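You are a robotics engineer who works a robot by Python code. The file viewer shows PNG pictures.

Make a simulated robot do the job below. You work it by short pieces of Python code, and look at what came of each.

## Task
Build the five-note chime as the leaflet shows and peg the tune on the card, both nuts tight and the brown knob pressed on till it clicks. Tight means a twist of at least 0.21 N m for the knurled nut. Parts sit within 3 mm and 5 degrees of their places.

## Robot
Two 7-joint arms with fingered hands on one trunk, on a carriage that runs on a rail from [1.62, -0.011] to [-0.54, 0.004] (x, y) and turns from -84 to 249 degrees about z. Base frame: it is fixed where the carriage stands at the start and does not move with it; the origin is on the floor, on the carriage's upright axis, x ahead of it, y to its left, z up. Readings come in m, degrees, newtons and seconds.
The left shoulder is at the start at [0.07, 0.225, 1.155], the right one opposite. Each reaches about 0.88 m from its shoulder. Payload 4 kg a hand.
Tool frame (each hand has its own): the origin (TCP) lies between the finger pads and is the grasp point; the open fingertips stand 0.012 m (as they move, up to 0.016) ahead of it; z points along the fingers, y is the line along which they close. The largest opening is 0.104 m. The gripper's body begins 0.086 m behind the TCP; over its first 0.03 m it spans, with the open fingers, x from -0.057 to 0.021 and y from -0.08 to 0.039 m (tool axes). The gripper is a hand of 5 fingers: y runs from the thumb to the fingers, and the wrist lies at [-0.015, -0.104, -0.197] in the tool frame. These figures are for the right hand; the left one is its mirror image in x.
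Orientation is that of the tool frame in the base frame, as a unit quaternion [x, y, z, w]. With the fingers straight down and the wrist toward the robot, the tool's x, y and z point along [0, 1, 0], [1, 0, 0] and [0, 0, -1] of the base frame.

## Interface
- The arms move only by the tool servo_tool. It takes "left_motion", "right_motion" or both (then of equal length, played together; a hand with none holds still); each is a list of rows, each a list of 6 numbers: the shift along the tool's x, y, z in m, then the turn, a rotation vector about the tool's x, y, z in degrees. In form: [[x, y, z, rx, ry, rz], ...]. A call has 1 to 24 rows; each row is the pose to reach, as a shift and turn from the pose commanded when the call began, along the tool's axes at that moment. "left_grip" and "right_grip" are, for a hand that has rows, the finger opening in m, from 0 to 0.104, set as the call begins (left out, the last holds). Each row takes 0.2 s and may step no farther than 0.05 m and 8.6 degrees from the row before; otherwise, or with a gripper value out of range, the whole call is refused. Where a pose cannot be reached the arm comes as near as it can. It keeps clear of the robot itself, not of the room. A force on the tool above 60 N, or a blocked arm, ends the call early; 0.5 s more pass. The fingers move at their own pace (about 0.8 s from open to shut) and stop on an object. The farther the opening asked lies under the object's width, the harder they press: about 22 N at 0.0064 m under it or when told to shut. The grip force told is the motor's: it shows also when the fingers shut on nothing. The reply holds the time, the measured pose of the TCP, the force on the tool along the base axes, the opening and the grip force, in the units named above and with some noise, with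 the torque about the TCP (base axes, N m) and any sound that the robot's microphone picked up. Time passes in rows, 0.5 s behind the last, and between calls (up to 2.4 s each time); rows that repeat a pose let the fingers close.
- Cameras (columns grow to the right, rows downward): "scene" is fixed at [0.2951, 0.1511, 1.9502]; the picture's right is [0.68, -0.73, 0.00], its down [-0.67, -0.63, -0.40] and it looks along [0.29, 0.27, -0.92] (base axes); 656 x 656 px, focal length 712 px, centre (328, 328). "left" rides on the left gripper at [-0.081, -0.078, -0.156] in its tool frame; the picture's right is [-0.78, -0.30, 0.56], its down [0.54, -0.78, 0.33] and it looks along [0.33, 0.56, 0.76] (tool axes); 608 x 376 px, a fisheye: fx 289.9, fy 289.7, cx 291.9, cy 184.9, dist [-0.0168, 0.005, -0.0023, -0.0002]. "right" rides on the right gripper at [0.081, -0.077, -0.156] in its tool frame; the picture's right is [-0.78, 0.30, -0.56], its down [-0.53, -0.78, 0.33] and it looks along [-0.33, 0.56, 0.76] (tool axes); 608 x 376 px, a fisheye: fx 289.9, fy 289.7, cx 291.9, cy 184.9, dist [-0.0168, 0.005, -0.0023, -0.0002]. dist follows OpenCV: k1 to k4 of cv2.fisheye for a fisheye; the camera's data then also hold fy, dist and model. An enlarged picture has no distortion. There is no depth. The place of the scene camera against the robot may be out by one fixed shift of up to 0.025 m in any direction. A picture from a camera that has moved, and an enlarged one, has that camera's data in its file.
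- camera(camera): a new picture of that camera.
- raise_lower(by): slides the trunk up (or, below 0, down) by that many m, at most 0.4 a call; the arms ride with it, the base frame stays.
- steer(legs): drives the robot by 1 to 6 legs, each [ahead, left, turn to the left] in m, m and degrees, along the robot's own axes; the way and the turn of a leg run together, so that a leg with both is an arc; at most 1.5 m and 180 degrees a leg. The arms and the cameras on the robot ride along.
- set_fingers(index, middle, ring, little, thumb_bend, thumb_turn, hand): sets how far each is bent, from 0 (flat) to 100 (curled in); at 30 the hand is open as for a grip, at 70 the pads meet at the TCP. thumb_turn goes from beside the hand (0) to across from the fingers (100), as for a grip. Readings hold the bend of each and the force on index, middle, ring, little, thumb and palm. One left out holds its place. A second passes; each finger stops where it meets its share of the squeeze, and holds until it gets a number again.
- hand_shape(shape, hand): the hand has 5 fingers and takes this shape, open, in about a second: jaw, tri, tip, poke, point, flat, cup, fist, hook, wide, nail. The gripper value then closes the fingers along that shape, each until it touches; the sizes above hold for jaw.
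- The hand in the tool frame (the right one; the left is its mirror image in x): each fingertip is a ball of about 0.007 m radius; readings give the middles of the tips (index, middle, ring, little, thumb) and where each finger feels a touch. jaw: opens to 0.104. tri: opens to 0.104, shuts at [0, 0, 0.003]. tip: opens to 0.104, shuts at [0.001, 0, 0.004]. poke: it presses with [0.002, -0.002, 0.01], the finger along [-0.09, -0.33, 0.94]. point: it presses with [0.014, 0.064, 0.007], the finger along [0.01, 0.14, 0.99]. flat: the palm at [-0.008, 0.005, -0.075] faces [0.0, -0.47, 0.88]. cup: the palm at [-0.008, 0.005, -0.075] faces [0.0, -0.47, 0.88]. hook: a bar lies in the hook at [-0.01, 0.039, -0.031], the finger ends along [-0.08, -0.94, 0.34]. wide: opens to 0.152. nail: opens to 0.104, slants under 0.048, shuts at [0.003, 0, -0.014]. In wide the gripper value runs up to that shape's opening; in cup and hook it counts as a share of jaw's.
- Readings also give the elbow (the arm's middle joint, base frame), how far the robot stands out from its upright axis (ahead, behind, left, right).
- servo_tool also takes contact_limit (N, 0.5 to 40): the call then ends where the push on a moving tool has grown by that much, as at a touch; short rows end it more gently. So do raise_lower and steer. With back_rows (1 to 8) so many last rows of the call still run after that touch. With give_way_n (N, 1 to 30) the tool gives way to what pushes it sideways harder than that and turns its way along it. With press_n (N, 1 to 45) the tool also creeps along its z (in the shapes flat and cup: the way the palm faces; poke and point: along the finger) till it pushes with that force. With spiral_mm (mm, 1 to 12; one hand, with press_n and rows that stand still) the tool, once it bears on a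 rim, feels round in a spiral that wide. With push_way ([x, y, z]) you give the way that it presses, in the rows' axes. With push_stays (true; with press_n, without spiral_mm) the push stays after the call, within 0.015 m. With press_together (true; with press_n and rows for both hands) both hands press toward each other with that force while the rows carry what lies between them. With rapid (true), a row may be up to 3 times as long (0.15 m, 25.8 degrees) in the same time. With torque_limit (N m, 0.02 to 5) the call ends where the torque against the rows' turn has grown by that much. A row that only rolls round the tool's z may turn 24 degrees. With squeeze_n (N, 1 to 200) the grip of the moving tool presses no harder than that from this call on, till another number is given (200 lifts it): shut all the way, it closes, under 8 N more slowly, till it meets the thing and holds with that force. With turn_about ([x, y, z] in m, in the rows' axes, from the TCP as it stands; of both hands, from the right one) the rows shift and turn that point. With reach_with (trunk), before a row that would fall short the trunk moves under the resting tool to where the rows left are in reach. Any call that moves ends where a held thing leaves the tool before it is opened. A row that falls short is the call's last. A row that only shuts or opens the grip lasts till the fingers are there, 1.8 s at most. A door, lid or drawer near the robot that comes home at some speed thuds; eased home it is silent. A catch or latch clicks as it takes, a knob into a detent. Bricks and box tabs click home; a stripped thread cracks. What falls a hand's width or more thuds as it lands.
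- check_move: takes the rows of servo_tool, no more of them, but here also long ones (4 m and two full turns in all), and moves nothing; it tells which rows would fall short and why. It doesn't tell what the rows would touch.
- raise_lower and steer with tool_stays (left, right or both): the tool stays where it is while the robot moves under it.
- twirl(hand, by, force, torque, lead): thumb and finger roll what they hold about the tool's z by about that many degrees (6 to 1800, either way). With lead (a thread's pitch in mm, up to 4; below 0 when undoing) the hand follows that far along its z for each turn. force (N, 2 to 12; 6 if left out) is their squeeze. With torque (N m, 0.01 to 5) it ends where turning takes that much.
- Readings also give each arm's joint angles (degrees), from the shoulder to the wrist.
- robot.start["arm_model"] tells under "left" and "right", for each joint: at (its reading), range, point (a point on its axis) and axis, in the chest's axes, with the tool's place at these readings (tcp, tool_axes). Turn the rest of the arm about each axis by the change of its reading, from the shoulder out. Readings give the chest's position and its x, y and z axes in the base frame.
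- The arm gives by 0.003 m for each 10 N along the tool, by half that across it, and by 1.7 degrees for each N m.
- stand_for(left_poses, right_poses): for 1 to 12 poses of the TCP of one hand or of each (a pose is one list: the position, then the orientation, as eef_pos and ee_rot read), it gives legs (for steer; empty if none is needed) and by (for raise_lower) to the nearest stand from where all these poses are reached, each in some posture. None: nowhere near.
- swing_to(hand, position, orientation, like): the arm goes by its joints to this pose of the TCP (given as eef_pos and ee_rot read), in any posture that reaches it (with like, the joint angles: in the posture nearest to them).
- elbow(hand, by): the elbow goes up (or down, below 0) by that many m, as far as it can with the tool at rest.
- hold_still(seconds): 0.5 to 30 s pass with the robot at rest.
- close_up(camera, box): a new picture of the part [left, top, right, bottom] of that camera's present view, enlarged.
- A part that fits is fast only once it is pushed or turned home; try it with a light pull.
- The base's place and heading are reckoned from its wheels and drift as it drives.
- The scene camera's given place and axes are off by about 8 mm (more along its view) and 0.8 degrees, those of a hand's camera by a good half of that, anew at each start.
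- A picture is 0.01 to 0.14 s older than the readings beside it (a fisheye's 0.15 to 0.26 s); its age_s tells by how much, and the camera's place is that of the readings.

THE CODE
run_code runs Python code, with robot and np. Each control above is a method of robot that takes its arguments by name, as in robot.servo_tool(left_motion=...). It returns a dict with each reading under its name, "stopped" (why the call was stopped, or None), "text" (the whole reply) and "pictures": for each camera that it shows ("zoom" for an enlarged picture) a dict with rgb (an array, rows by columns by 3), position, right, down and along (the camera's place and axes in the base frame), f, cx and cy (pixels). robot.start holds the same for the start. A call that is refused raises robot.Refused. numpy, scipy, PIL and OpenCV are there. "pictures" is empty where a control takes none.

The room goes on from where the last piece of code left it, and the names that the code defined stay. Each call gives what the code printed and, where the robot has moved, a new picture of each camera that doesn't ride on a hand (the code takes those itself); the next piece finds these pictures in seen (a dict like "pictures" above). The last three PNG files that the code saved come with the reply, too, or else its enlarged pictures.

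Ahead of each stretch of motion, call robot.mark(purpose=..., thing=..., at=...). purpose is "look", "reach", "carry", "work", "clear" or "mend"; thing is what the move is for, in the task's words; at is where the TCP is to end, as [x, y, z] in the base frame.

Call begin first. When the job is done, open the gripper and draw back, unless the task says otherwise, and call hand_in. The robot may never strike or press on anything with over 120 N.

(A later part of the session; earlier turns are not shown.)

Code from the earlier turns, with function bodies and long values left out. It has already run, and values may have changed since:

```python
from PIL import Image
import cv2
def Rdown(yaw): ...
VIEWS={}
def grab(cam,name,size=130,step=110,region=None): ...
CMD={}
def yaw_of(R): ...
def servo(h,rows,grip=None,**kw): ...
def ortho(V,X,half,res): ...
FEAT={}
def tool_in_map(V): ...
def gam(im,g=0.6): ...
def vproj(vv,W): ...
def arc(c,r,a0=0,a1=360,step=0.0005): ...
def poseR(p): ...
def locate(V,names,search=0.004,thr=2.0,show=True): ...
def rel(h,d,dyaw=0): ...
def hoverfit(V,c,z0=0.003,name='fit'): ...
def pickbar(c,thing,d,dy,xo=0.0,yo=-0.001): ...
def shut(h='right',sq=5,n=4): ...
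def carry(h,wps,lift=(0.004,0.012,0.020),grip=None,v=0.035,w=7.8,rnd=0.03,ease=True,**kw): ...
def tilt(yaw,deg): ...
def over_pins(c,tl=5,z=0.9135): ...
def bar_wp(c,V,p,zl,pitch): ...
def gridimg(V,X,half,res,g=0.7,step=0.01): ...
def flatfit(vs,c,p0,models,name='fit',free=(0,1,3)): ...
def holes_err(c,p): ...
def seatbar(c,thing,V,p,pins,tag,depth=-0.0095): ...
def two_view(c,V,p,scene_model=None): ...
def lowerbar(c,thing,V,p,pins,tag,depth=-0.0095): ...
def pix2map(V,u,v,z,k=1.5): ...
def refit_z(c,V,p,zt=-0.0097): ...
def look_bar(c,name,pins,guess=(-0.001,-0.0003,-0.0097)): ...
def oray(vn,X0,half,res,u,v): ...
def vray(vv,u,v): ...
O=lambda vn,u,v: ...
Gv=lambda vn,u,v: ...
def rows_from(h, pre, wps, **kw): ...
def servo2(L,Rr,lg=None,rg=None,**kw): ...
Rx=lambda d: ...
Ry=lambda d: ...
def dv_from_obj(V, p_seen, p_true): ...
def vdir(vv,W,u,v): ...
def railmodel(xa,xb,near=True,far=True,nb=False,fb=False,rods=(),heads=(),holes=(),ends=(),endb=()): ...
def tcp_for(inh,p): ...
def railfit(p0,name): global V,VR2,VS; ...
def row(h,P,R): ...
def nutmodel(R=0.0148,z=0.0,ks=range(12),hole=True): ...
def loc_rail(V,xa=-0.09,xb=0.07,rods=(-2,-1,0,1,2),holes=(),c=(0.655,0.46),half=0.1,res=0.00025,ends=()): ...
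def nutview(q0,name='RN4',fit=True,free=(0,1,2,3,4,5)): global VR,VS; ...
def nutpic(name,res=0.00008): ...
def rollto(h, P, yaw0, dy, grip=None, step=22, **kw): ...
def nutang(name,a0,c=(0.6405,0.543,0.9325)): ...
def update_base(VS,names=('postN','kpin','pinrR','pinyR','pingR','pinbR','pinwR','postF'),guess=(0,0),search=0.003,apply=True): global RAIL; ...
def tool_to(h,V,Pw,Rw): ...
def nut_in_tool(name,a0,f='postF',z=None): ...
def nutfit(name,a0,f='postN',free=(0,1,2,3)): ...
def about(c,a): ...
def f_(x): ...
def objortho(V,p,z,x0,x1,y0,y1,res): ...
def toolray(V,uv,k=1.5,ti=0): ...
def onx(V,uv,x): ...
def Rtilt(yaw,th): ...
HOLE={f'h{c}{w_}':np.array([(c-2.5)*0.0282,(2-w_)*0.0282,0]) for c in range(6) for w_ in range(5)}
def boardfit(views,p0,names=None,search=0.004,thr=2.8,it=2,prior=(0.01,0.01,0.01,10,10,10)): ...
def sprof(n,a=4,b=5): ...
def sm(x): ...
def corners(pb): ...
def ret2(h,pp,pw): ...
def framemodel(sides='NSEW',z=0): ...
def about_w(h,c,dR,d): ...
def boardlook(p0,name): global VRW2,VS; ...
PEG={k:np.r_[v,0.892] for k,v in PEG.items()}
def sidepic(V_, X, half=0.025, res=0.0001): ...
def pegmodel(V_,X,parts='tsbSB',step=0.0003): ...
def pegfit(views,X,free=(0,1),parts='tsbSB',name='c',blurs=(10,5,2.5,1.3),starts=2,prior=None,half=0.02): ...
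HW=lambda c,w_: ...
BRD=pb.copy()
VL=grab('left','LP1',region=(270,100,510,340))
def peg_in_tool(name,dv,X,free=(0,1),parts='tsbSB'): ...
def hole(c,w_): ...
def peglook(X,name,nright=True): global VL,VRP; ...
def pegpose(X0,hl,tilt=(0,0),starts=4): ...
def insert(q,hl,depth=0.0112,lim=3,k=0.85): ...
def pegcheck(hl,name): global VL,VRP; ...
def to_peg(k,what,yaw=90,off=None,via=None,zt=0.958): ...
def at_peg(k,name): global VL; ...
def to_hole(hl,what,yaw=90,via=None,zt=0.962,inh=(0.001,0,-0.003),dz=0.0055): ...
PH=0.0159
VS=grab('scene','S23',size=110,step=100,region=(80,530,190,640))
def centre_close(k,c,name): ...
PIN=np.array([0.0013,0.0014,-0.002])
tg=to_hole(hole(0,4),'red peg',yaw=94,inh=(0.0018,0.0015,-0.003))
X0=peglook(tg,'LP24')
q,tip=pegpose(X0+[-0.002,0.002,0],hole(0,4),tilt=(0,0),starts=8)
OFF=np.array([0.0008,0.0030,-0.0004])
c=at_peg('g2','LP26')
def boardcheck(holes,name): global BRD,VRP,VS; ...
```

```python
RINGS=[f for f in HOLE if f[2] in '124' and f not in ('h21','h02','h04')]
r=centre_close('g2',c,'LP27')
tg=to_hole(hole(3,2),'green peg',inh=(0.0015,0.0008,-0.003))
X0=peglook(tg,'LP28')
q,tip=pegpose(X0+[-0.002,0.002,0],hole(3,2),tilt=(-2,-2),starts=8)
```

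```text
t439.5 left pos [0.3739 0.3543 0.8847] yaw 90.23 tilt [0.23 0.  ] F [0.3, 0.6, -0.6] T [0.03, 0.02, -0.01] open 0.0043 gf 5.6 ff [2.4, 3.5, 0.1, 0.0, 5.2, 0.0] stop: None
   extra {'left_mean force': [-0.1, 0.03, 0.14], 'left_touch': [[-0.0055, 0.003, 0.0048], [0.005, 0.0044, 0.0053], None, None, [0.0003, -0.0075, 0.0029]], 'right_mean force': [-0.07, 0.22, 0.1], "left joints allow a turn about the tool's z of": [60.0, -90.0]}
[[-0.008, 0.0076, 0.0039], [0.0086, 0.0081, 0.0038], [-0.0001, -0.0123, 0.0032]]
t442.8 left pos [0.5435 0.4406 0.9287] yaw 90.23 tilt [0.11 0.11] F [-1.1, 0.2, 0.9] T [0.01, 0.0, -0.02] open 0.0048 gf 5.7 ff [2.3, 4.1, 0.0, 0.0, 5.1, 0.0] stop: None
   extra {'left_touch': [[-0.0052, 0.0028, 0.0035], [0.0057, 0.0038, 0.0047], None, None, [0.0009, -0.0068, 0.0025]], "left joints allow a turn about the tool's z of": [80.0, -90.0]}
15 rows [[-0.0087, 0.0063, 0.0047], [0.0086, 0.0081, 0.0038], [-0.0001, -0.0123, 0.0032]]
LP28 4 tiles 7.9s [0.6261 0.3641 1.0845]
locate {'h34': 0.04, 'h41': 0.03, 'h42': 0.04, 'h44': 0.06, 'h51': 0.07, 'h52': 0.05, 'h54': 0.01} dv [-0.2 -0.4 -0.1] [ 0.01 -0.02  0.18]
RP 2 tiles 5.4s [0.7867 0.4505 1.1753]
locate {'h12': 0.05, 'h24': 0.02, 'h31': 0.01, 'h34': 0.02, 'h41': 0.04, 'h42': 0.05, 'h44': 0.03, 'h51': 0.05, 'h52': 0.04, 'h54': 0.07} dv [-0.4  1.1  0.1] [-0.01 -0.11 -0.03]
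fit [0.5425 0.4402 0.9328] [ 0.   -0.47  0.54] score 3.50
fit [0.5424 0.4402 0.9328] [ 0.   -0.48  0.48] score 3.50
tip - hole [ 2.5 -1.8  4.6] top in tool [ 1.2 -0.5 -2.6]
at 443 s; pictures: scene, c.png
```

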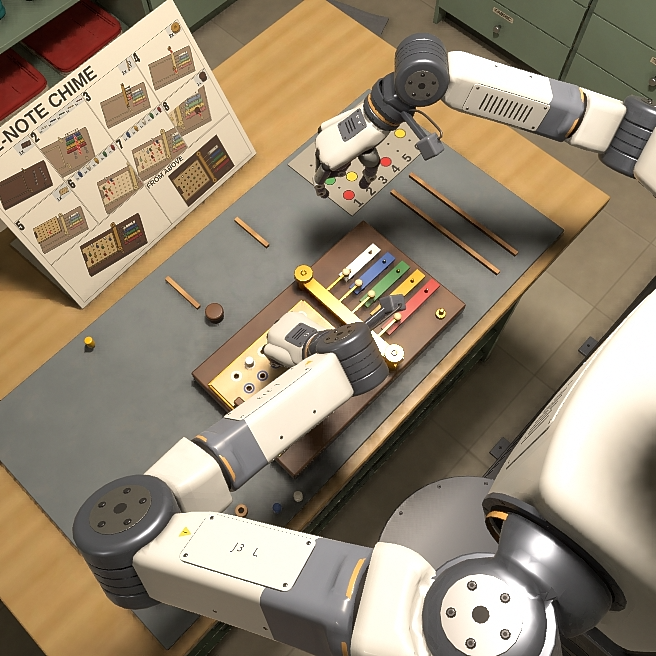

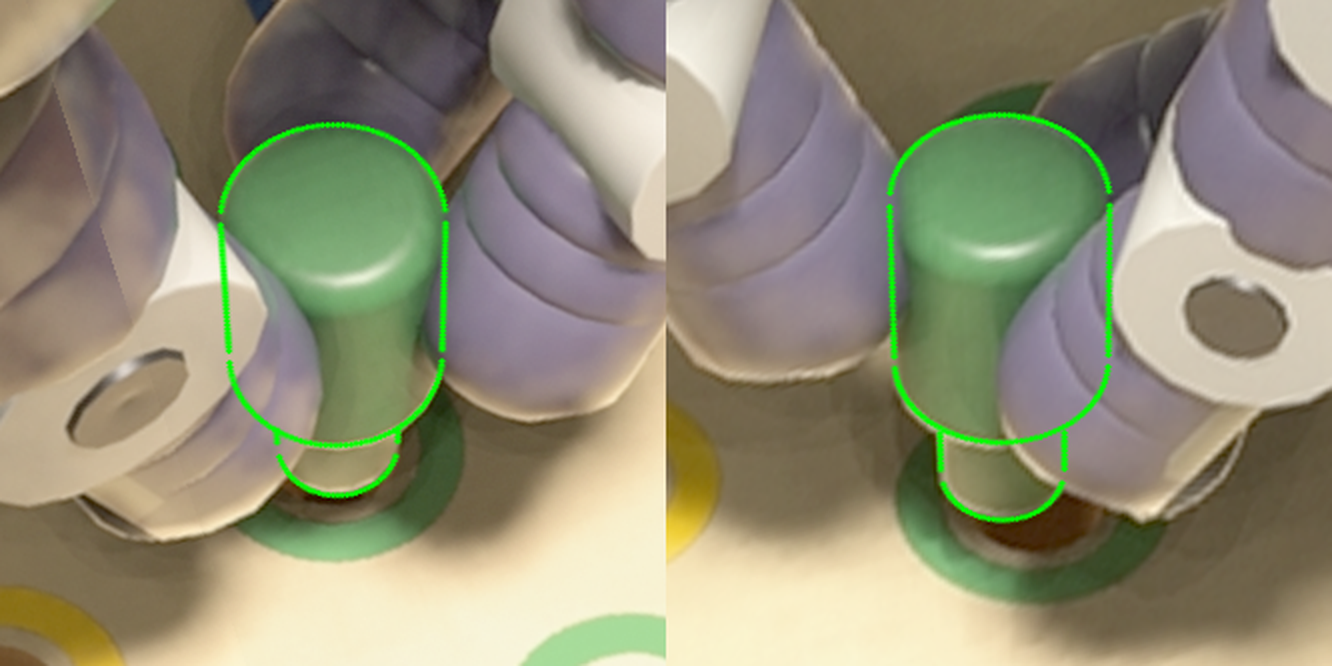

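```python
def pegcheck(hl,name):
    global VL,VRP
    VL=grab('left',name,region=(250,130,490,340)); locate(VL,RINGS,thr=3.0,show=False,search=0.004)
    VRP=grab('right','RP',region=(40,0,240,130)); locate(VRP,RINGS,thr=3.0,show=False,search=0.003)
    Pm,Rm=tool_in_map(VL)
    q=pegfit([VL,VRP],hl+[0,0,PH+0.001],free=(0,1,2),parts='t',blurs=(9,5,2.5,1.3),starts=3); e=(q[:3]-hl-[0,0,PH])*1000; print('top - seated',np.round(e,1),'tcp z',Pm[2])
    Image.open('c.png').resize((1332,666),Image.LANCZOS).save('e.png')
    return abs(e[2])<1.6 and np.linalg.norm(e[:2])<1.8 and Pm[2]<0.918
r=insert(q,hole(3,2),depth=0.0107)
if pegcheck(hole(3,2),'LP29'):
    RINGS.remove('h32')
    r=to_peg('b2','blue peg')
    c=at_peg('b2','LP30')
```

```text
t444.8 left pos [0.5413 0.4442 0.9144] yaw 90.12 tilt [-0.23  0.46] F [-0.4, 0.8, 1.0] T [-0.01, 0.01, 0.0] open 0.0046 gf 5.9 ff [2.6, 4.4, 0.1, 0.0, 5.0, 0.0] stop: None
   extra {'left_touch': [[-0.0049, 0.002, 0.004], [0.0053, 0.0041, 0.0038], None, None, [0.0017, -0.0072, 0.0027]], "left joints allow a turn about the tool's z of": [80.0, -90.0]}
went down 14.3 of 15.5
LP29 4 tiles 8.5s [0.6229 0.3665 1.0677]
locate {'h34': 0.07, 'h41': 0.04, 'h42': 0.05, 'h44': 0.06, 'h51': 0.07, 'h52': 0.07, 'h54': 0.01} dv [ 1.2 -0.3  2.9] [ 0.03 -0.05  0.19]
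RP 2 tiles 5.2s [0.7866 0.4507 1.1752]
locate {'h12': 0.05, 'h24': 0.03, 'h34': 0.03, 'h41': 0.05, 'h42': 0.06, 'h44': 0.03, 'h51': 0.06, 'h52': 0.04, 'h54': 0.06} dv [-0.3  0.8  0.3] [-0.01 -0.1  -0.02]
fit [0.5398 0.442  0.919 ] [0. 0. 0.] score 3.78
top - seated [-0.3 -0.2  1.1] tcp z 0.9165894994236572
t449.3 left pos [0.3642 0.3179 0.8839] yaw 90.23 tilt [ 0.11 -0.11] F [0.3, -0.4, -0.3] T [-0.03, 0.02, -0.05] open 0.0248 gf 0.0 ff [0.0, 0.1, 0.0, 0.0, 0.0, 0.0] stop: None
   extra {"left joints allow a turn about the tool's z of": [60.0, -80.0]}
18 rows
fit [0.3595 0.3185 0.8862] [0. 0. 0.] score 4.56
peg in tool [ 1.4  1.7 -3.1] err [ 0.1  0.3 -1.1]
at 449 s; pictures: scene, e.png, snap.png, c.png
```

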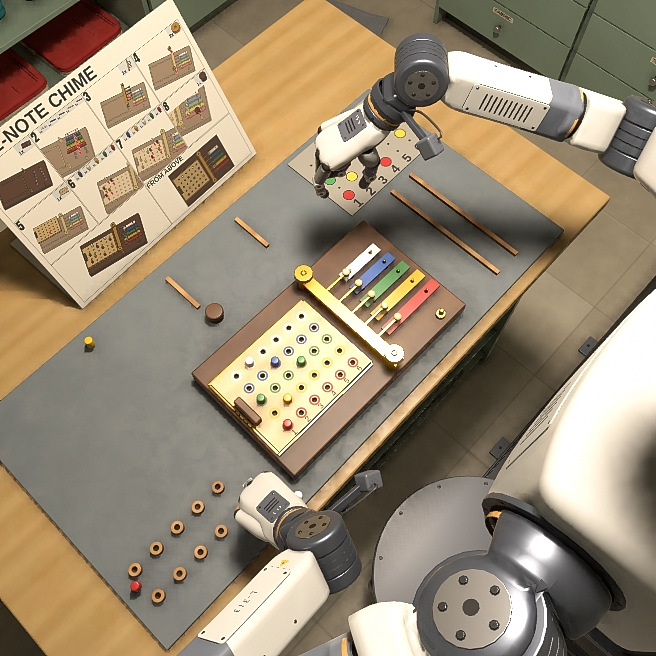

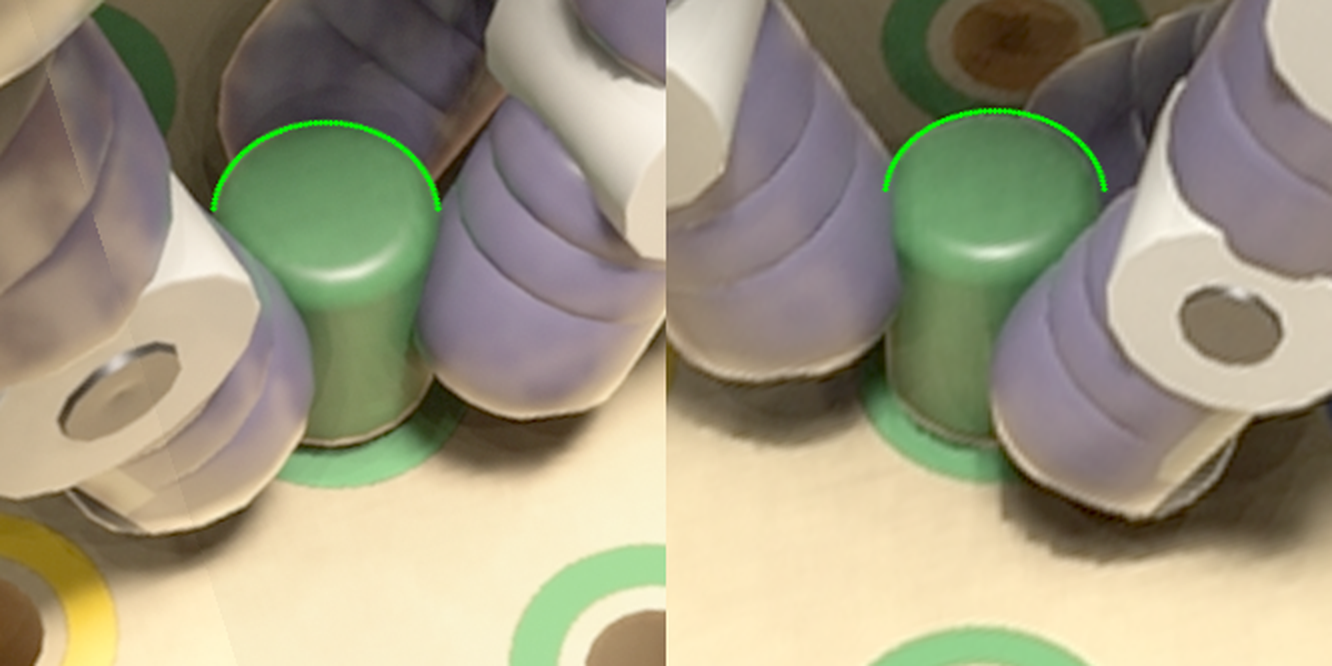

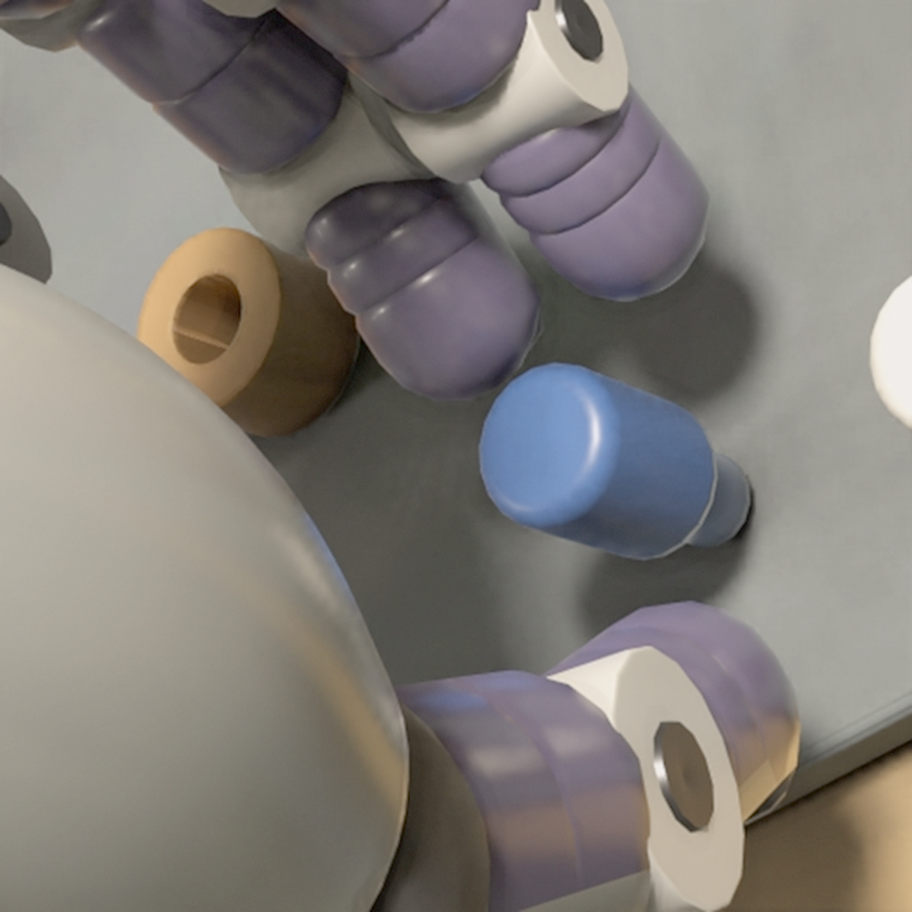

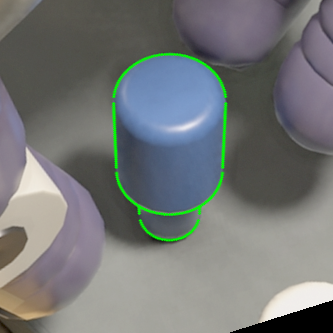

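```python
def peglook(X,name,extra=()):
    global VL,VRP
    VL=grab('left',name,region=(250,130,490,340))
    locate(VL,RINGS+list(extra),thr=2.9,show=bool(extra),search=0.004)
    Pm,Rm=tool_in_map(VL); X0=Pm+Rm@np.array([0.0018,0.0008,-0.003])
    VRP=grab('right','RP',region=(40,0,240,130)); locate(VRP,RINGS,thr=3.0,show=False,search=0.003)
    return X0
r=centre_close('b2',c,'LP31')
tg=to_hole(hole(5,1),'blue peg',inh=(0.001,0.0,-0.003))
EX=['pinwR','pinbR','pingR','pinyR','pinrR','pinwL','postF','h53','h50']
X0=peglook(tg,'LP32',EX)
q,tip=pegpose(X0,hole(5,1),tilt=(-2,-2),starts=8)
```

```text
t451.4 left pos [0.364  0.3177 0.8841] yaw 90.23 tilt [ 0.11 -0.11] F [0.4, -0.1, -0.3] T [0.01, 0.0, 0.01] open 0.0047 gf 8.7 ff [3.2, 4.9, 0.1, 0.1, 6.7, 0.0] stop: None
   extra {'left_mean force': [0.01, 0.18, 0.14], 'left_touch': [[-0.0051, 0.0034, 0.0041], [0.0047, 0.005, 0.0041], None, None, [-0.0001, -0.0062, 0.0019]], 'right_mean force': [-0.21, 0.07, -0.02], "left joints allow a turn about the tool's z of": [60.0, -80.0]}
[[-0.0092, 0.005, 0.0039], [0.0089, 0.0089, 0.004], [0.0003, -0.0125, 0.0021]]
t455.3 left pos [0.6007 0.4696 0.9294] yaw 90.23 tilt [0.11 0.  ] F [0.3, -1.2, -0.1] T [0.02, -0.03, 0.04] open 0.0049 gf 8.0 ff [3.3, 5.2, 0.0, 0.1, 6.6, 0.0] stop: None
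   extra {'left_touch': [[-0.0048, 0.0023, 0.0039], [0.0063, 0.0047, 0.0033], None, None, [0.0002, -0.0058, 0.0018]], "left joints allow a turn about the tool's z of": [80.0, -90.0]}
18 rows [[-0.0092, 0.005, 0.0039], [0.0089, 0.0089, 0.004], [0.0003, -0.0113, 0.0025]]
LP32 4 tiles 7.8s [0.6813 0.3914 1.0838]
locate {'h42': 0.03, 'h52': 0.03, 'pinwL': 0.05} dv [-0.7 -0.5  1.7] [ 0.02 -0.03  0.37]
RP 2 tiles 4.9s [0.7867 0.4506 1.175 ]
locate {'h14': 0.05, 'h24': 0.01, 'h31': 0.05, 'h44': 0.04, 'h52': 0.05, 'h54': 0.06} dv [-0.7  0.7  0.1] [ 0.03 -0.09 -0.01]
fit [0.5958 0.4696 0.9335] [ 0.   -0.67 -2.6 ] score 2.33
fit [0.5957 0.4696 0.9334] [ 0.   -0.9  -2.58] score 2.33
tip - hole [-0.8 -1.2  5.1] top in tool [ 2.6  1.5 -2. ]
at 455 s; pictures: scene, sh.png, c.png
```

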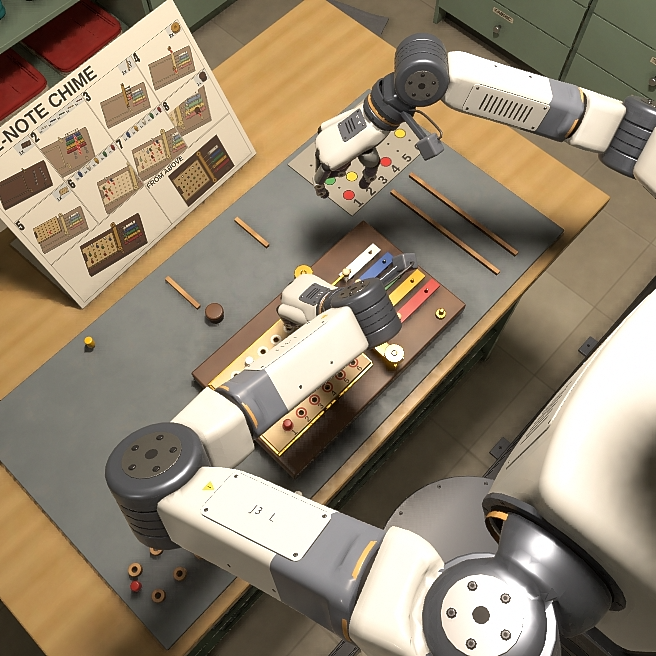

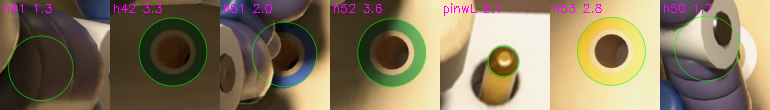

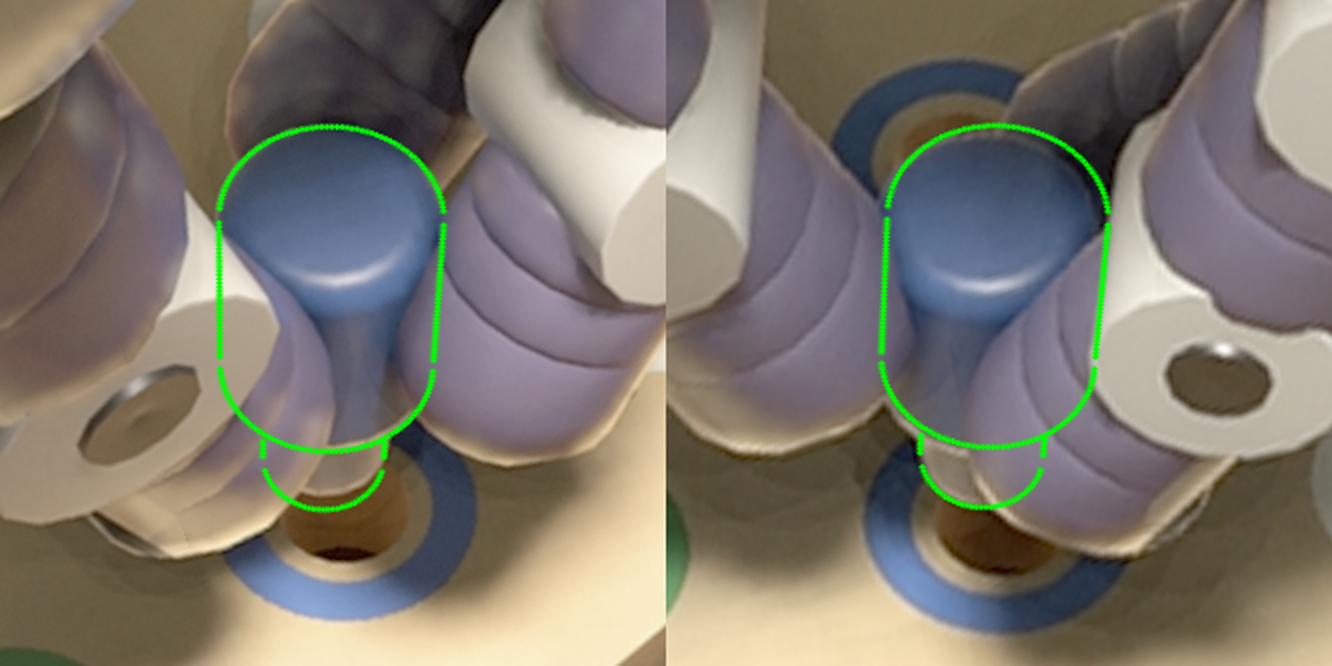

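```python
VL=grab('left','LP32',region=(250,100,540,376))
locate(VL,RINGS+EX+['h43'],thr=2.5,show=True,search=0.004)
q,tip=pegpose(q[:3]+[0.0007,0,0],hole(5,1),tilt=(2,-3),starts=8)
ims=[]
for v_ in (VL,VRP):
    vv=sidepic(v_,tip,0.014,0.00005); im=gam(vv['img']).copy()
    for u,v in vproj(vv,np.vstack([arc(hole(5,1),0.0085)[:,:3],arc(tip+[0,0,0.001],0.0038)[:,:3]])): cv2.circle(im,(int(u*16),int(v*16)),16,(0,255,0),-1,cv2.LINE_AA,4)
    ims.append(im)
Image.fromarray(np.hstack(ims)).save('a.png')
```

```text
LP32 9 tiles 13.3s [0.6813 0.3914 1.0838]
locate {'h42': 0.06, 'h52': 0.06, 'h54': 0.14, 'pinwR': 0.05, 'pinbR': 0.07, 'pingR': 0.06, 'pinwL': 0.11, 'postF': 0.12, 'h53': 0.05, 'h43': 0.03} dv [-0.7 -0.3  2. ] [-0.07 -0.03  0.39]
fit [0.5958 0.4696 0.9335] [ 0.   -0.56 -2.53] score 2.32
fit [0.5958 0.4696 0.9334] [ 0.   -0.76 -2.58] score 2.33
tip - hole [-0.8 -1.2  5.1] top in tool [ 2.6  1.5 -1.9]
at 455 s; pictures: sh.png, c.png, a.png
```

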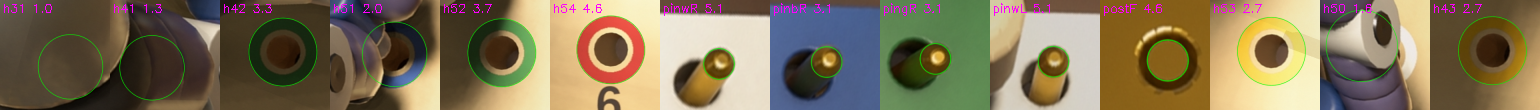

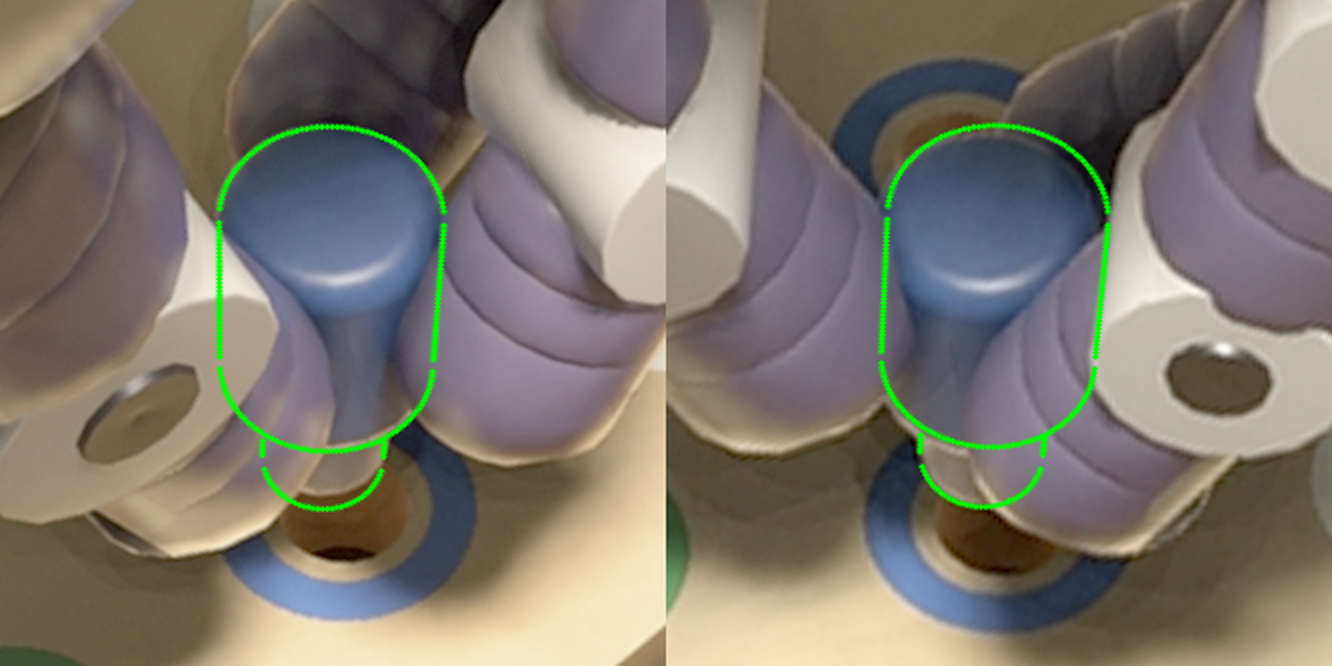

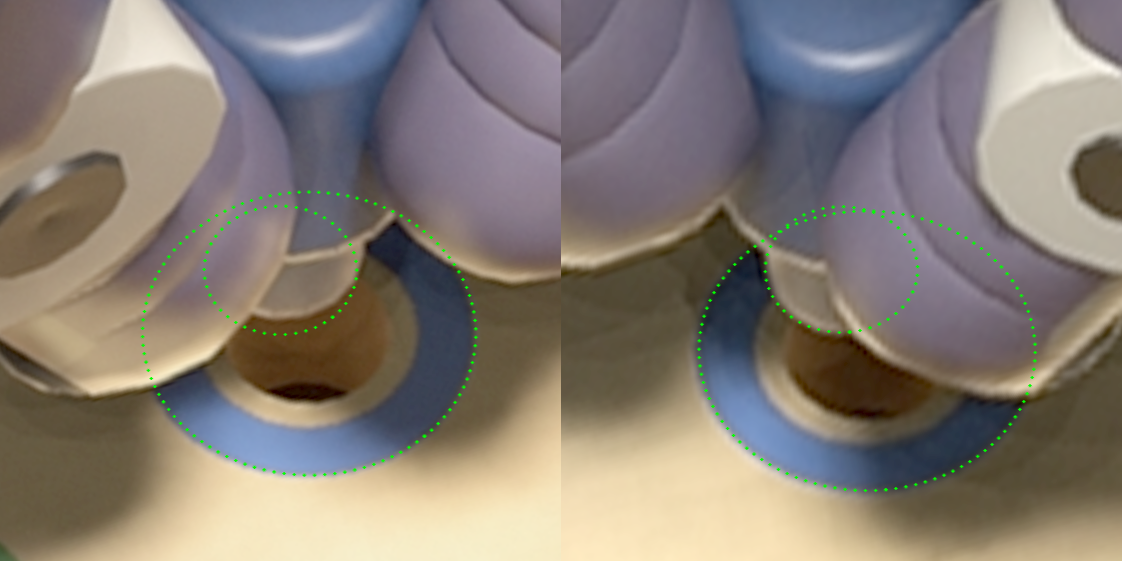

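```python
q2=q.copy(); q2[:3]+=[-0.0002,0.00015,0.0004]
r=insert(q2,hole(5,1),depth=0.011)
def pegcheck(hl,name,extra=()):
    global VL,VRP
    VL=grab('left',name,region=(250,100,540,376) if extra else (250,130,490,340)); locate(VL,RINGS+list(extra),thr=2.6 if extra else 3,show=False,search=0.004)
    VRP=grab('right','RP',region=(40,0,240,130)); locate(VRP,RINGS,thr=3.0,show=False,search=0.003)
    Pm,Rm=tool_in_map(VL)
    q=pegfit([VL,VRP],hl+[0,0,PH+0.001],free=(0,1,2),parts='t',blurs=(9,5,2.5,1.3),starts=3); e=(q[:3]-hl-[0,0,PH])*1000; print('top - seated',np.round(e,1),'tcp z',Pm[2])
    Image.open('c.png').resize((1332,666),Image.LANCZOS).save('e.png')
    return abs(e[2])<1.6 and np.linalg.norm(e[:2])<1.8 and Pm[2]<0.918
ok=pegcheck(hole(5,1),'LP33',EX+['h43']); print(ok)
im=ortho(VIEWS['S15'],[0.40,0.325,0.889],0.04,0.0001)[0]; Image.fromarray(gam(im)).save('a.png')
```

```text
t457.3 left pos [0.5993 0.469  0.9148] yaw 90.10 tilt [2.29 0.57] F [-0.6, 0.3, -0.1] T [-0.01, 0.05, 0.03] open 0.0047 gf 8.1 ff [2.9, 5.8, 0.0, 0.0, 6.7, 0.0] stop: None
   extra {'left_touch': [[-0.0045, 0.0024, 0.0049], [0.0056, 0.005, 0.0049], None, None, [0.0014, -0.006, 0.0023]], "left joints allow a turn about the tool's z of": [80.0, -90.0]}
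went down 14.6 of 16.4
LP33 9 tiles 14.6s [0.682  0.3845 1.0646]
locate {'h52': 0.07, 'h54': 0.12, 'pinwR': 0.03, 'pinbR': 0.08, 'pingR': 0.07, 'pinwL': 0.13, 'postF': 0.16, 'h53': 0.05, 'h43': 0.02} dv [0.8 2.2 2.2] [-0.03 -0.08  0.25]
RP 2 tiles 5.8s [0.7864 0.4505 1.1751]
locate {'h24': 0.03, 'h31': 0.04, 'h44': 0.03, 'h54': 0.06} dv [-0.1  0.7 -0.1] [ 0.02 -0.05 -0.04]
fit [0.5981 0.4693 0.92  ] [0. 0. 0.] score 3.38
top - seated [ 1.2 -0.3  1.9] tcp z 0.9158756060640775
False
at 457 s; pictures: scene, c.png, e.png, a.png
```

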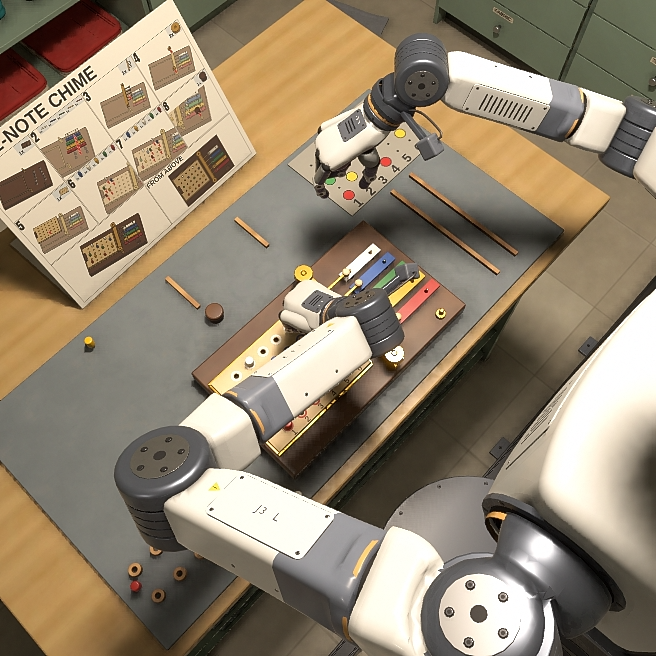

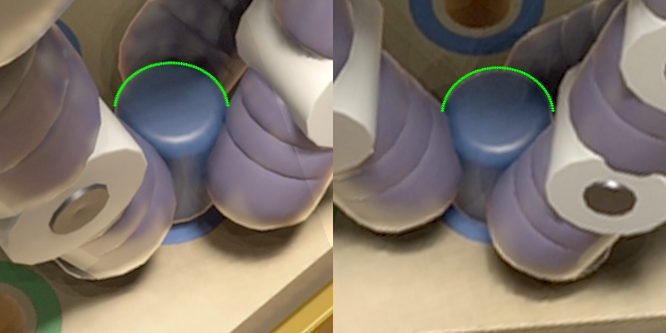

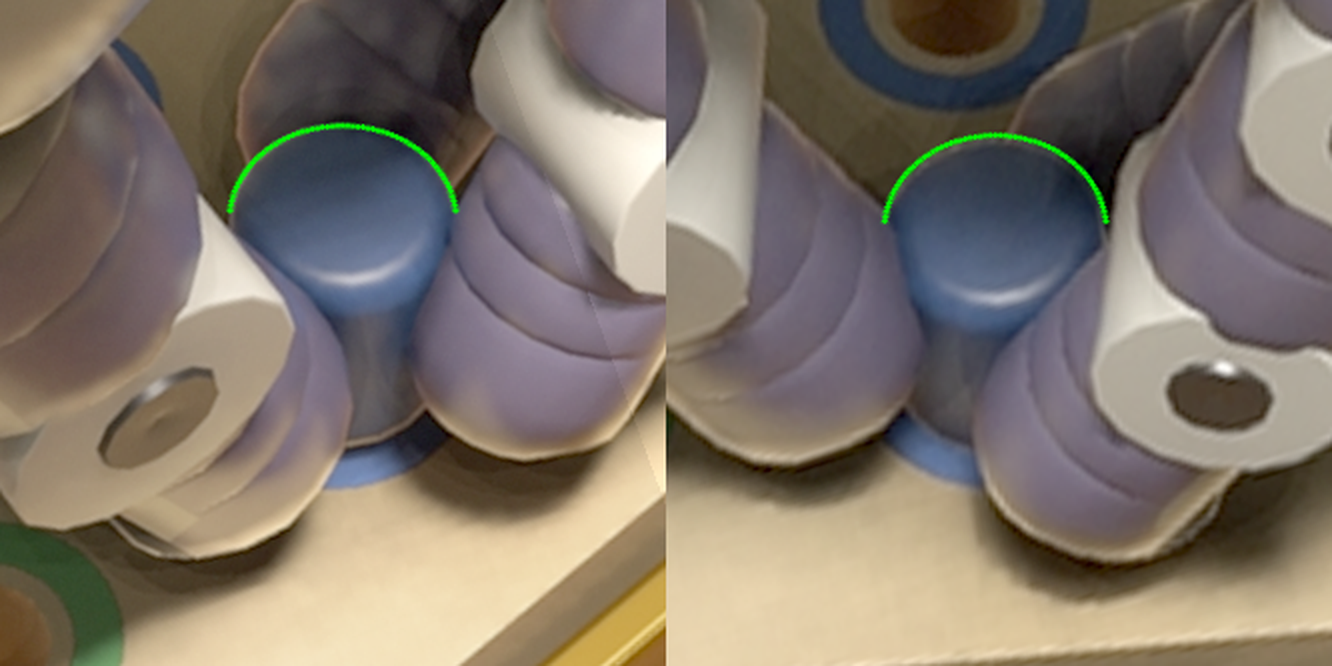

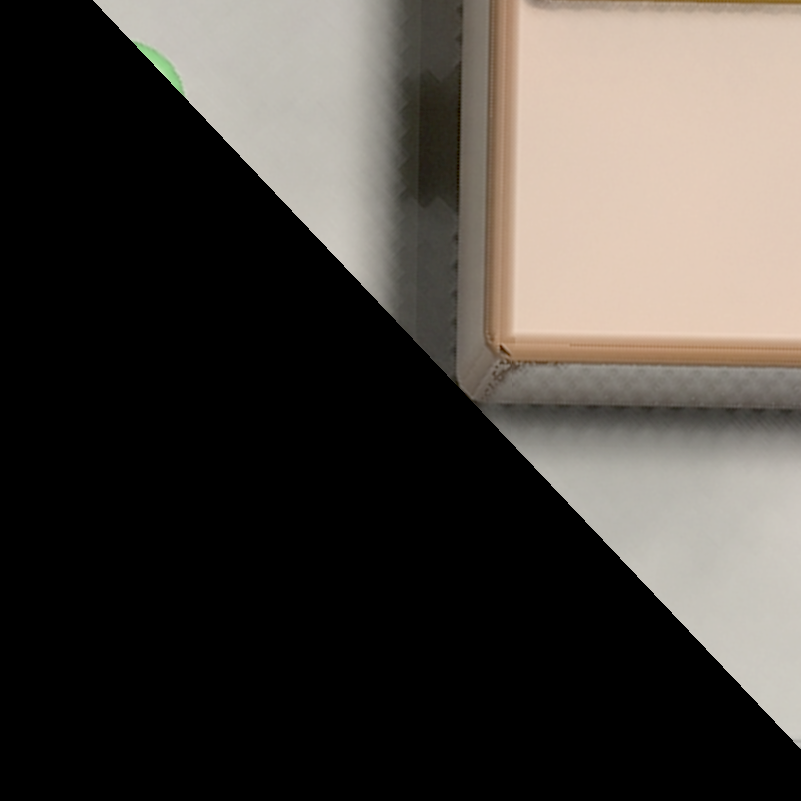

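```python
RINGS.remove('h51')
rr=robot.check_move(left_motion=[[float(x) for x in row('left',(0.58,0.45,0.96),Rdown(90))],[float(x) for x in row('left',np.r_[PEG['w1'][:2],0.95],Rdown(118))],[float(x) for x in row('left',np.r_[PEG['w1'][:2],0.883],Rdown(118))]])
print(rr['text'][:100])
if rr['text'].startswith('every'):
    r=to_peg('w1','white peg',yaw=118)
    c=at_peg('w1','LP34')
```

```text
every row is in reach
left fingertips at the last pose, as now bent (base frame): [[0.399, 0.315, 0.
t461.9 left pos [0.3968 0.3085 0.8825] yaw 117.91 tilt [-0.03  0.11] F [-0.8, 0.0, 0.2] T [-0.01, 0.02, -0.02] open 0.0258 gf 0.0 ff [0.1, 0.1, 0.0, 0.0, 0.1, 0.1] stop: None
   extra {"left joints allow a turn about the tool's z of": [90.0, -50.0]}
19 rows
fit [0.393  0.3079 0.8862] [0. 0. 0.] score 5.99
peg in tool [ 1.3  2.4 -1.7] err [-0.   1.   0.3]
at 462 s; pictures: scene, snap.png, c.png
```

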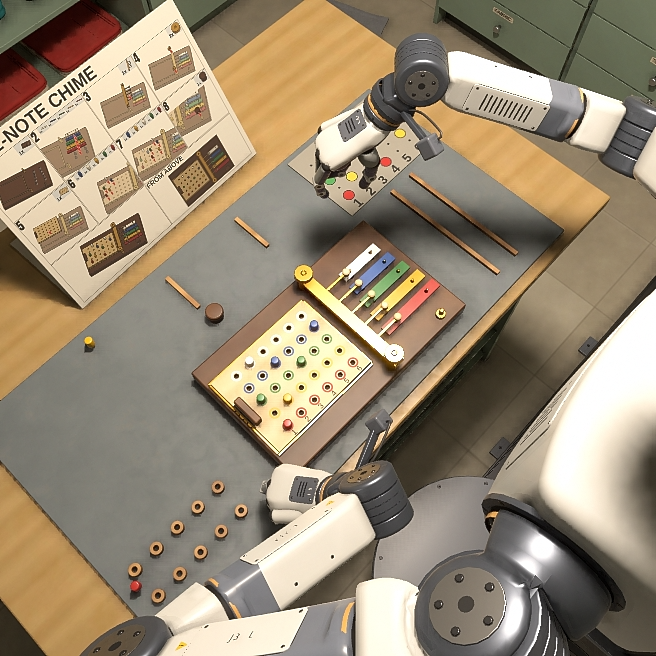

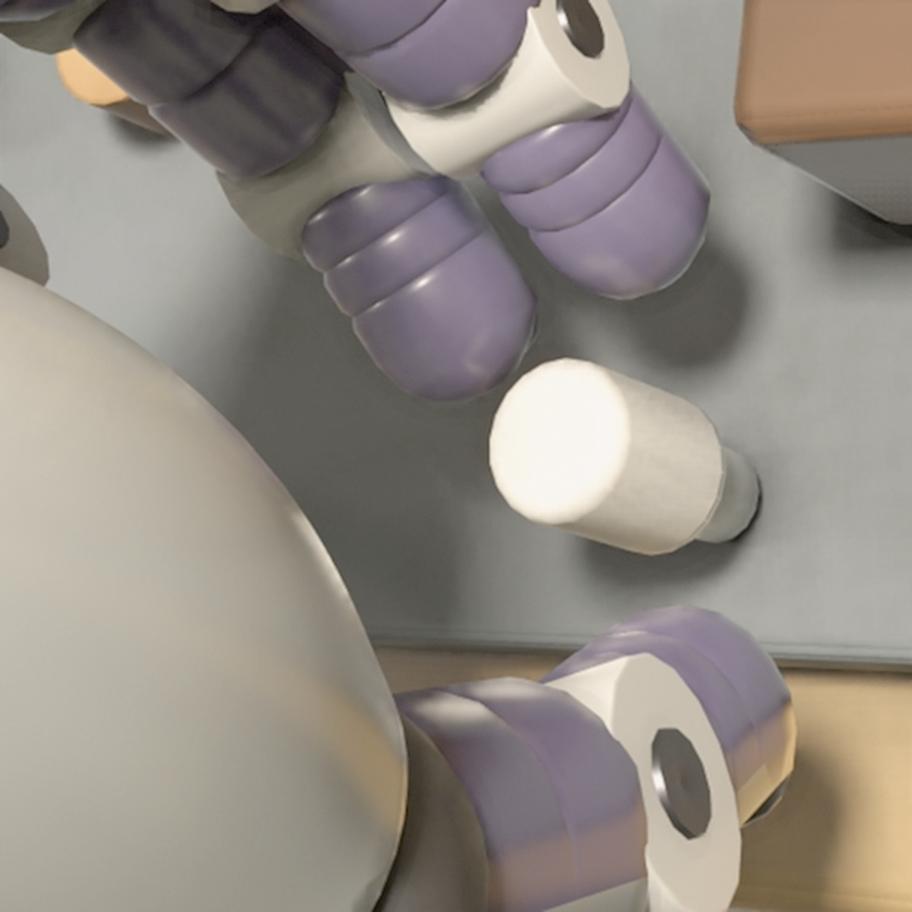

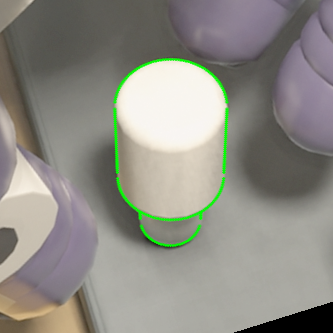

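```python
def peglook(X,name,extra=()):
    global VL,VRP
    VL=grab('left',name,region=(250,100,540,376) if extra else (250,130,490,340))
    locate(VL,RINGS+list(extra),thr=2.6 if extra else 3,show=False,search=0.004)
    Pm,Rm=tool_in_map(VL); X0=Pm+Rm@np.array([0.0018,0.0008,-0.003])
    VRP=grab('right','RP',region=(40,0,240,130)); locate(VRP,RINGS,thr=3.0,show=False,search=0.003)
    return X0
r=centre_close('w1',c,'LP35')
tg=to_hole(hole(4,0),'white peg',inh=(0.0015,0.0005,-0.003))
X0=peglook(tg,'LP36',EX+['h43'])
q,tip=pegpose(X0,hole(4,0),tilt=(-2,-2),starts=8)
```

```text
t463.7 left pos [0.397  0.3086 0.8829] yaw 117.88 tilt [0.08 0.14] F [-0.1, 0.2, -0.5] T [-0.02, 0.07, 0.0] open 0.0055 gf 5.5 ff [2.6, 4.0, 0.1, 0.1, 4.6, 0.1] stop: None
   extra {'left_mean force': [-0.13, 0.29, 0.22], 'left_touch': [[-0.0053, 0.0023, 0.0041], [0.0052, 0.0043, 0.0054], None, None, [-0.0006, -0.0065, 0.0025]], 'right_mean force': [-0.2, -0.02, -0.01], "left joints allow a turn about the tool's z of": [90.0, -50.0]}
[[-0.0083, 0.0065, 0.0036], [0.0098, 0.0083, 0.0052], [0.0007, -0.0132, 0.0026]]
t467.7 left pos [0.5701 0.4964 0.9305] yaw 90.34 tilt [ 0.23 -0.11] F [-0.4, -0.1, -1.0] T [0.03, 0.02, 0.05] open 0.0068 gf 5.5 ff [2.8, 4.5, 0.0, 0.0, 4.8, 0.0] stop: None
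   extra {'left_touch': [[-0.0048, 0.0027, 0.0032], [0.0044, 0.0056, 0.0051], None, None, [0.0, -0.0067, 0.0027]], "left joints allow a turn about the tool's z of": [70.0, -100.0]}
18 rows [[-0.0083, 0.0065, 0.0036], [0.0098, 0.0083, 0.0052], [0.0, -0.0111, 0.0021]]
LP36 9 tiles 14.8s [0.6531 0.4183 1.0851]
locate {'h22': 0.04, 'h31': 0.07, 'h41': 0.1, 'h42': 0.04, 'h52': 0.01, 'h54': 0.13, 'pinwR': 0.06, 'pinwL': 0.11, 'postF': 0.1, 'h53': 0.08, 'h43': 0.04} dv [-0.2  0.7  0.7] [-0.06  0.03  0.26]
RP 2 tiles 5.4s [0.7865 0.4506 1.1751]
locate {'h12': 0.07, 'h24': 0.04, 'h34': 0.02, 'h41': 0.02, 'h42': 0.04, 'h44': 0.04, 'h52': 0.06, 'h54': 0.06} dv [-0.3  0.8  0.2] [-0.01 -0.11 -0.04]
fit [0.5698 0.495  0.9358] [ 0.   -1.65  2.05] score 3.94
fit [0.5697 0.495  0.9358] [ 0.   -1.68  2.01] score 3.96
tip - hole [ 1.3 -2.3  7.5] top in tool [ 1.  -0.7 -4.4]
at 468 s; pictures: scene, c.png
```

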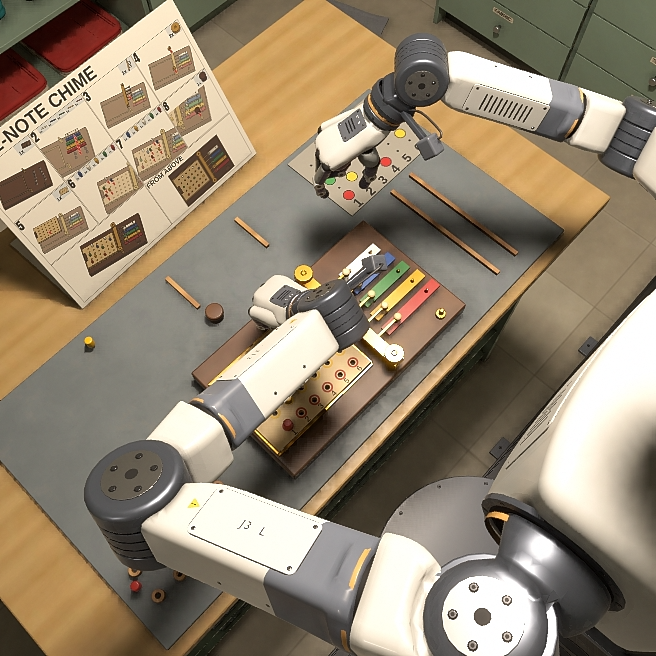

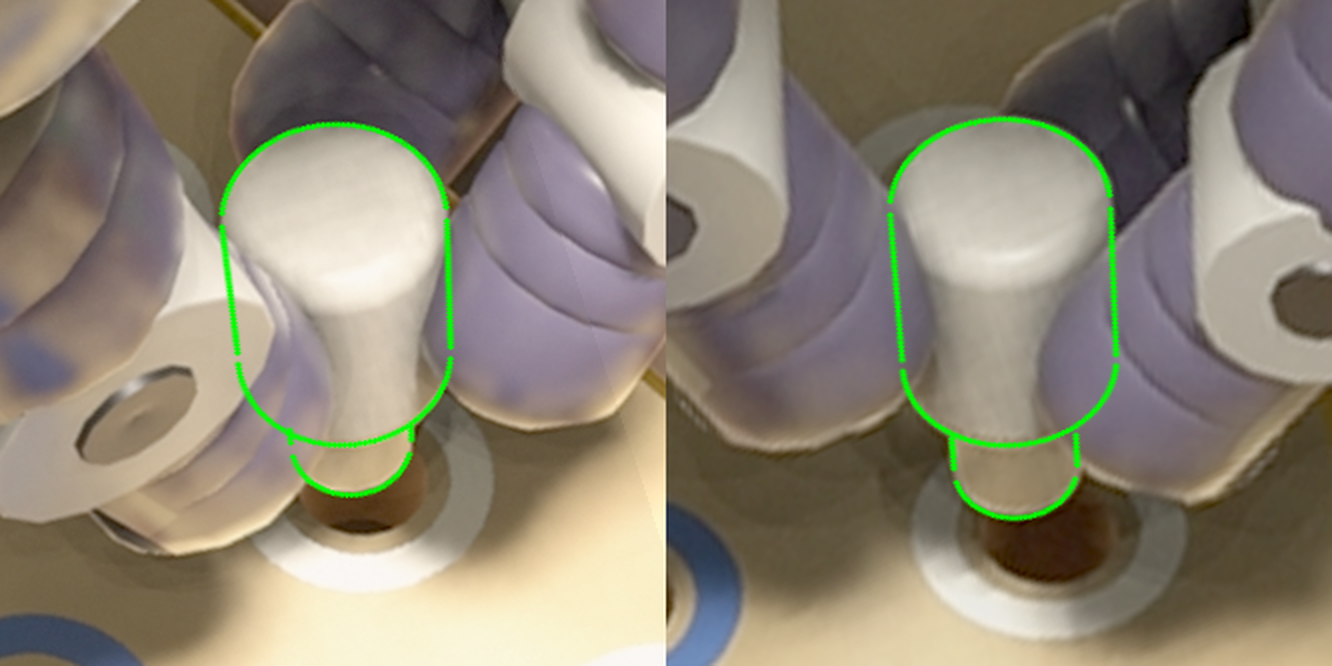

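```python
r=insert(q,hole(4,0),depth=0.0112)
ok=pegcheck(hole(4,0),'LP37',EX+['h43']); print(ok)
def to_peg(k,what,yaw=90,off=None,via=None,zt=0.958,v=0.033):
    X=PEG[k]; Rw=Rdown(yaw); Pa=X-Rw@PIN+(OFF if off is None else off)
    P0,R0=CMD['left']; d=Pa[:2]-P0[:2]; d/=np.linalg.norm(d)
    wps=[(np.r_[P0[:2]+d*0.012,zt],Rdown(yaw_of(R0)))]+(via or [])+[(np.r_[Pa[:2]-d*0.008,zt-0.008],Rw),(np.r_[Pa[:2],0.915],Rw),(Pa,Rw)]
    rows=[np.zeros(6),np.zeros(6)]+rows_from('left',(0.003,0.011,0.022),wps,v=v,w=7.5,rnd=0.022)
    t=robot.check_move(left_motion=[[float(x) for x in r_] for r_ in rows])['text']; assert t.startswith('every'),t
    robot.mark(purpose='reach',thing=what,at=[float(x) for x in Pa])
    r=servo('left',rows,grip=0.024); print(len(rows),'rows'); return r
if ok:
    r=to_peg('r2','red peg',yaw=135,v=0.038)
    c=at_peg('r2','LP38')
```

```text
t469.7 left pos [0.57   0.4995 0.9136] yaw 90.13 tilt [-1.15  1.26] F [0.2, 0.1, 2.8] T [0.0, 0.0, -0.02] open 0.006 gf 6.7 ff [3.5, 4.8, 0.0, 0.0, 5.4, 0.0] stop: None
   extra {'left_touch': [[-0.0051, 0.005, 0.0053], [0.0047, 0.0042, 0.0049], None, None, [0.0007, -0.0067, 0.0018]], "left joints allow a turn about the tool's z of": [60.0, -110.0]}
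went down 16.9 of 18.4
LP37 9 tiles 14.2s [0.6553 0.4275 1.0688]
locate {'h22': 0.08, 'h41': 0.1, 'h42': 0.05, 'h52': 0.02, 'pinwL': 0.16, 'postF': 0.06, 'h53': 0.09, 'h43': 0.07} dv [ 0.9 -1.3 -0.3] [-0.11  0.07  0.27]
RP 2 tiles 5.2s [0.7866 0.4503 1.1752]
locate {'h12': 0.04, 'h22': 0.02, 'h34': 0.04, 'h41': 0.03, 'h42': 0.04, 'h44': 0.04, 'h52': 0.05, 'h54': 0.06} dv [-0.3  0.8  0.1] [-0.02 -0.1  -0.06]
fit [0.5694 0.4989 0.9182] [0. 0. 0.] score 7.08
top - seated [0.2 0.7 0.2] tcp z 0.914172006070273
True
t475.2 left pos [0.1523 0.3865 0.8838] yaw 134.77 tilt [ 0.34 -0.23] F [0.7, -0.7, 0.3] T [-0.03, 0.0, 0.01] open 0.0251 gf 0.1 ff [0.0, 0.0, 0.0, 0.1, 0.0, 0.0] stop: None
   extra {"left joints allow a turn about the tool's z of": [60.0, -90.0]}
22 rows
fit [0.1504 0.3876 0.8862] [0. 0. 0.] score 4.47
peg in tool [-1.1  2.4 -1.7] err [-2.4  1.   0.3]
at 475 s; pictures: scene, e.png, snap.png, c.png
```

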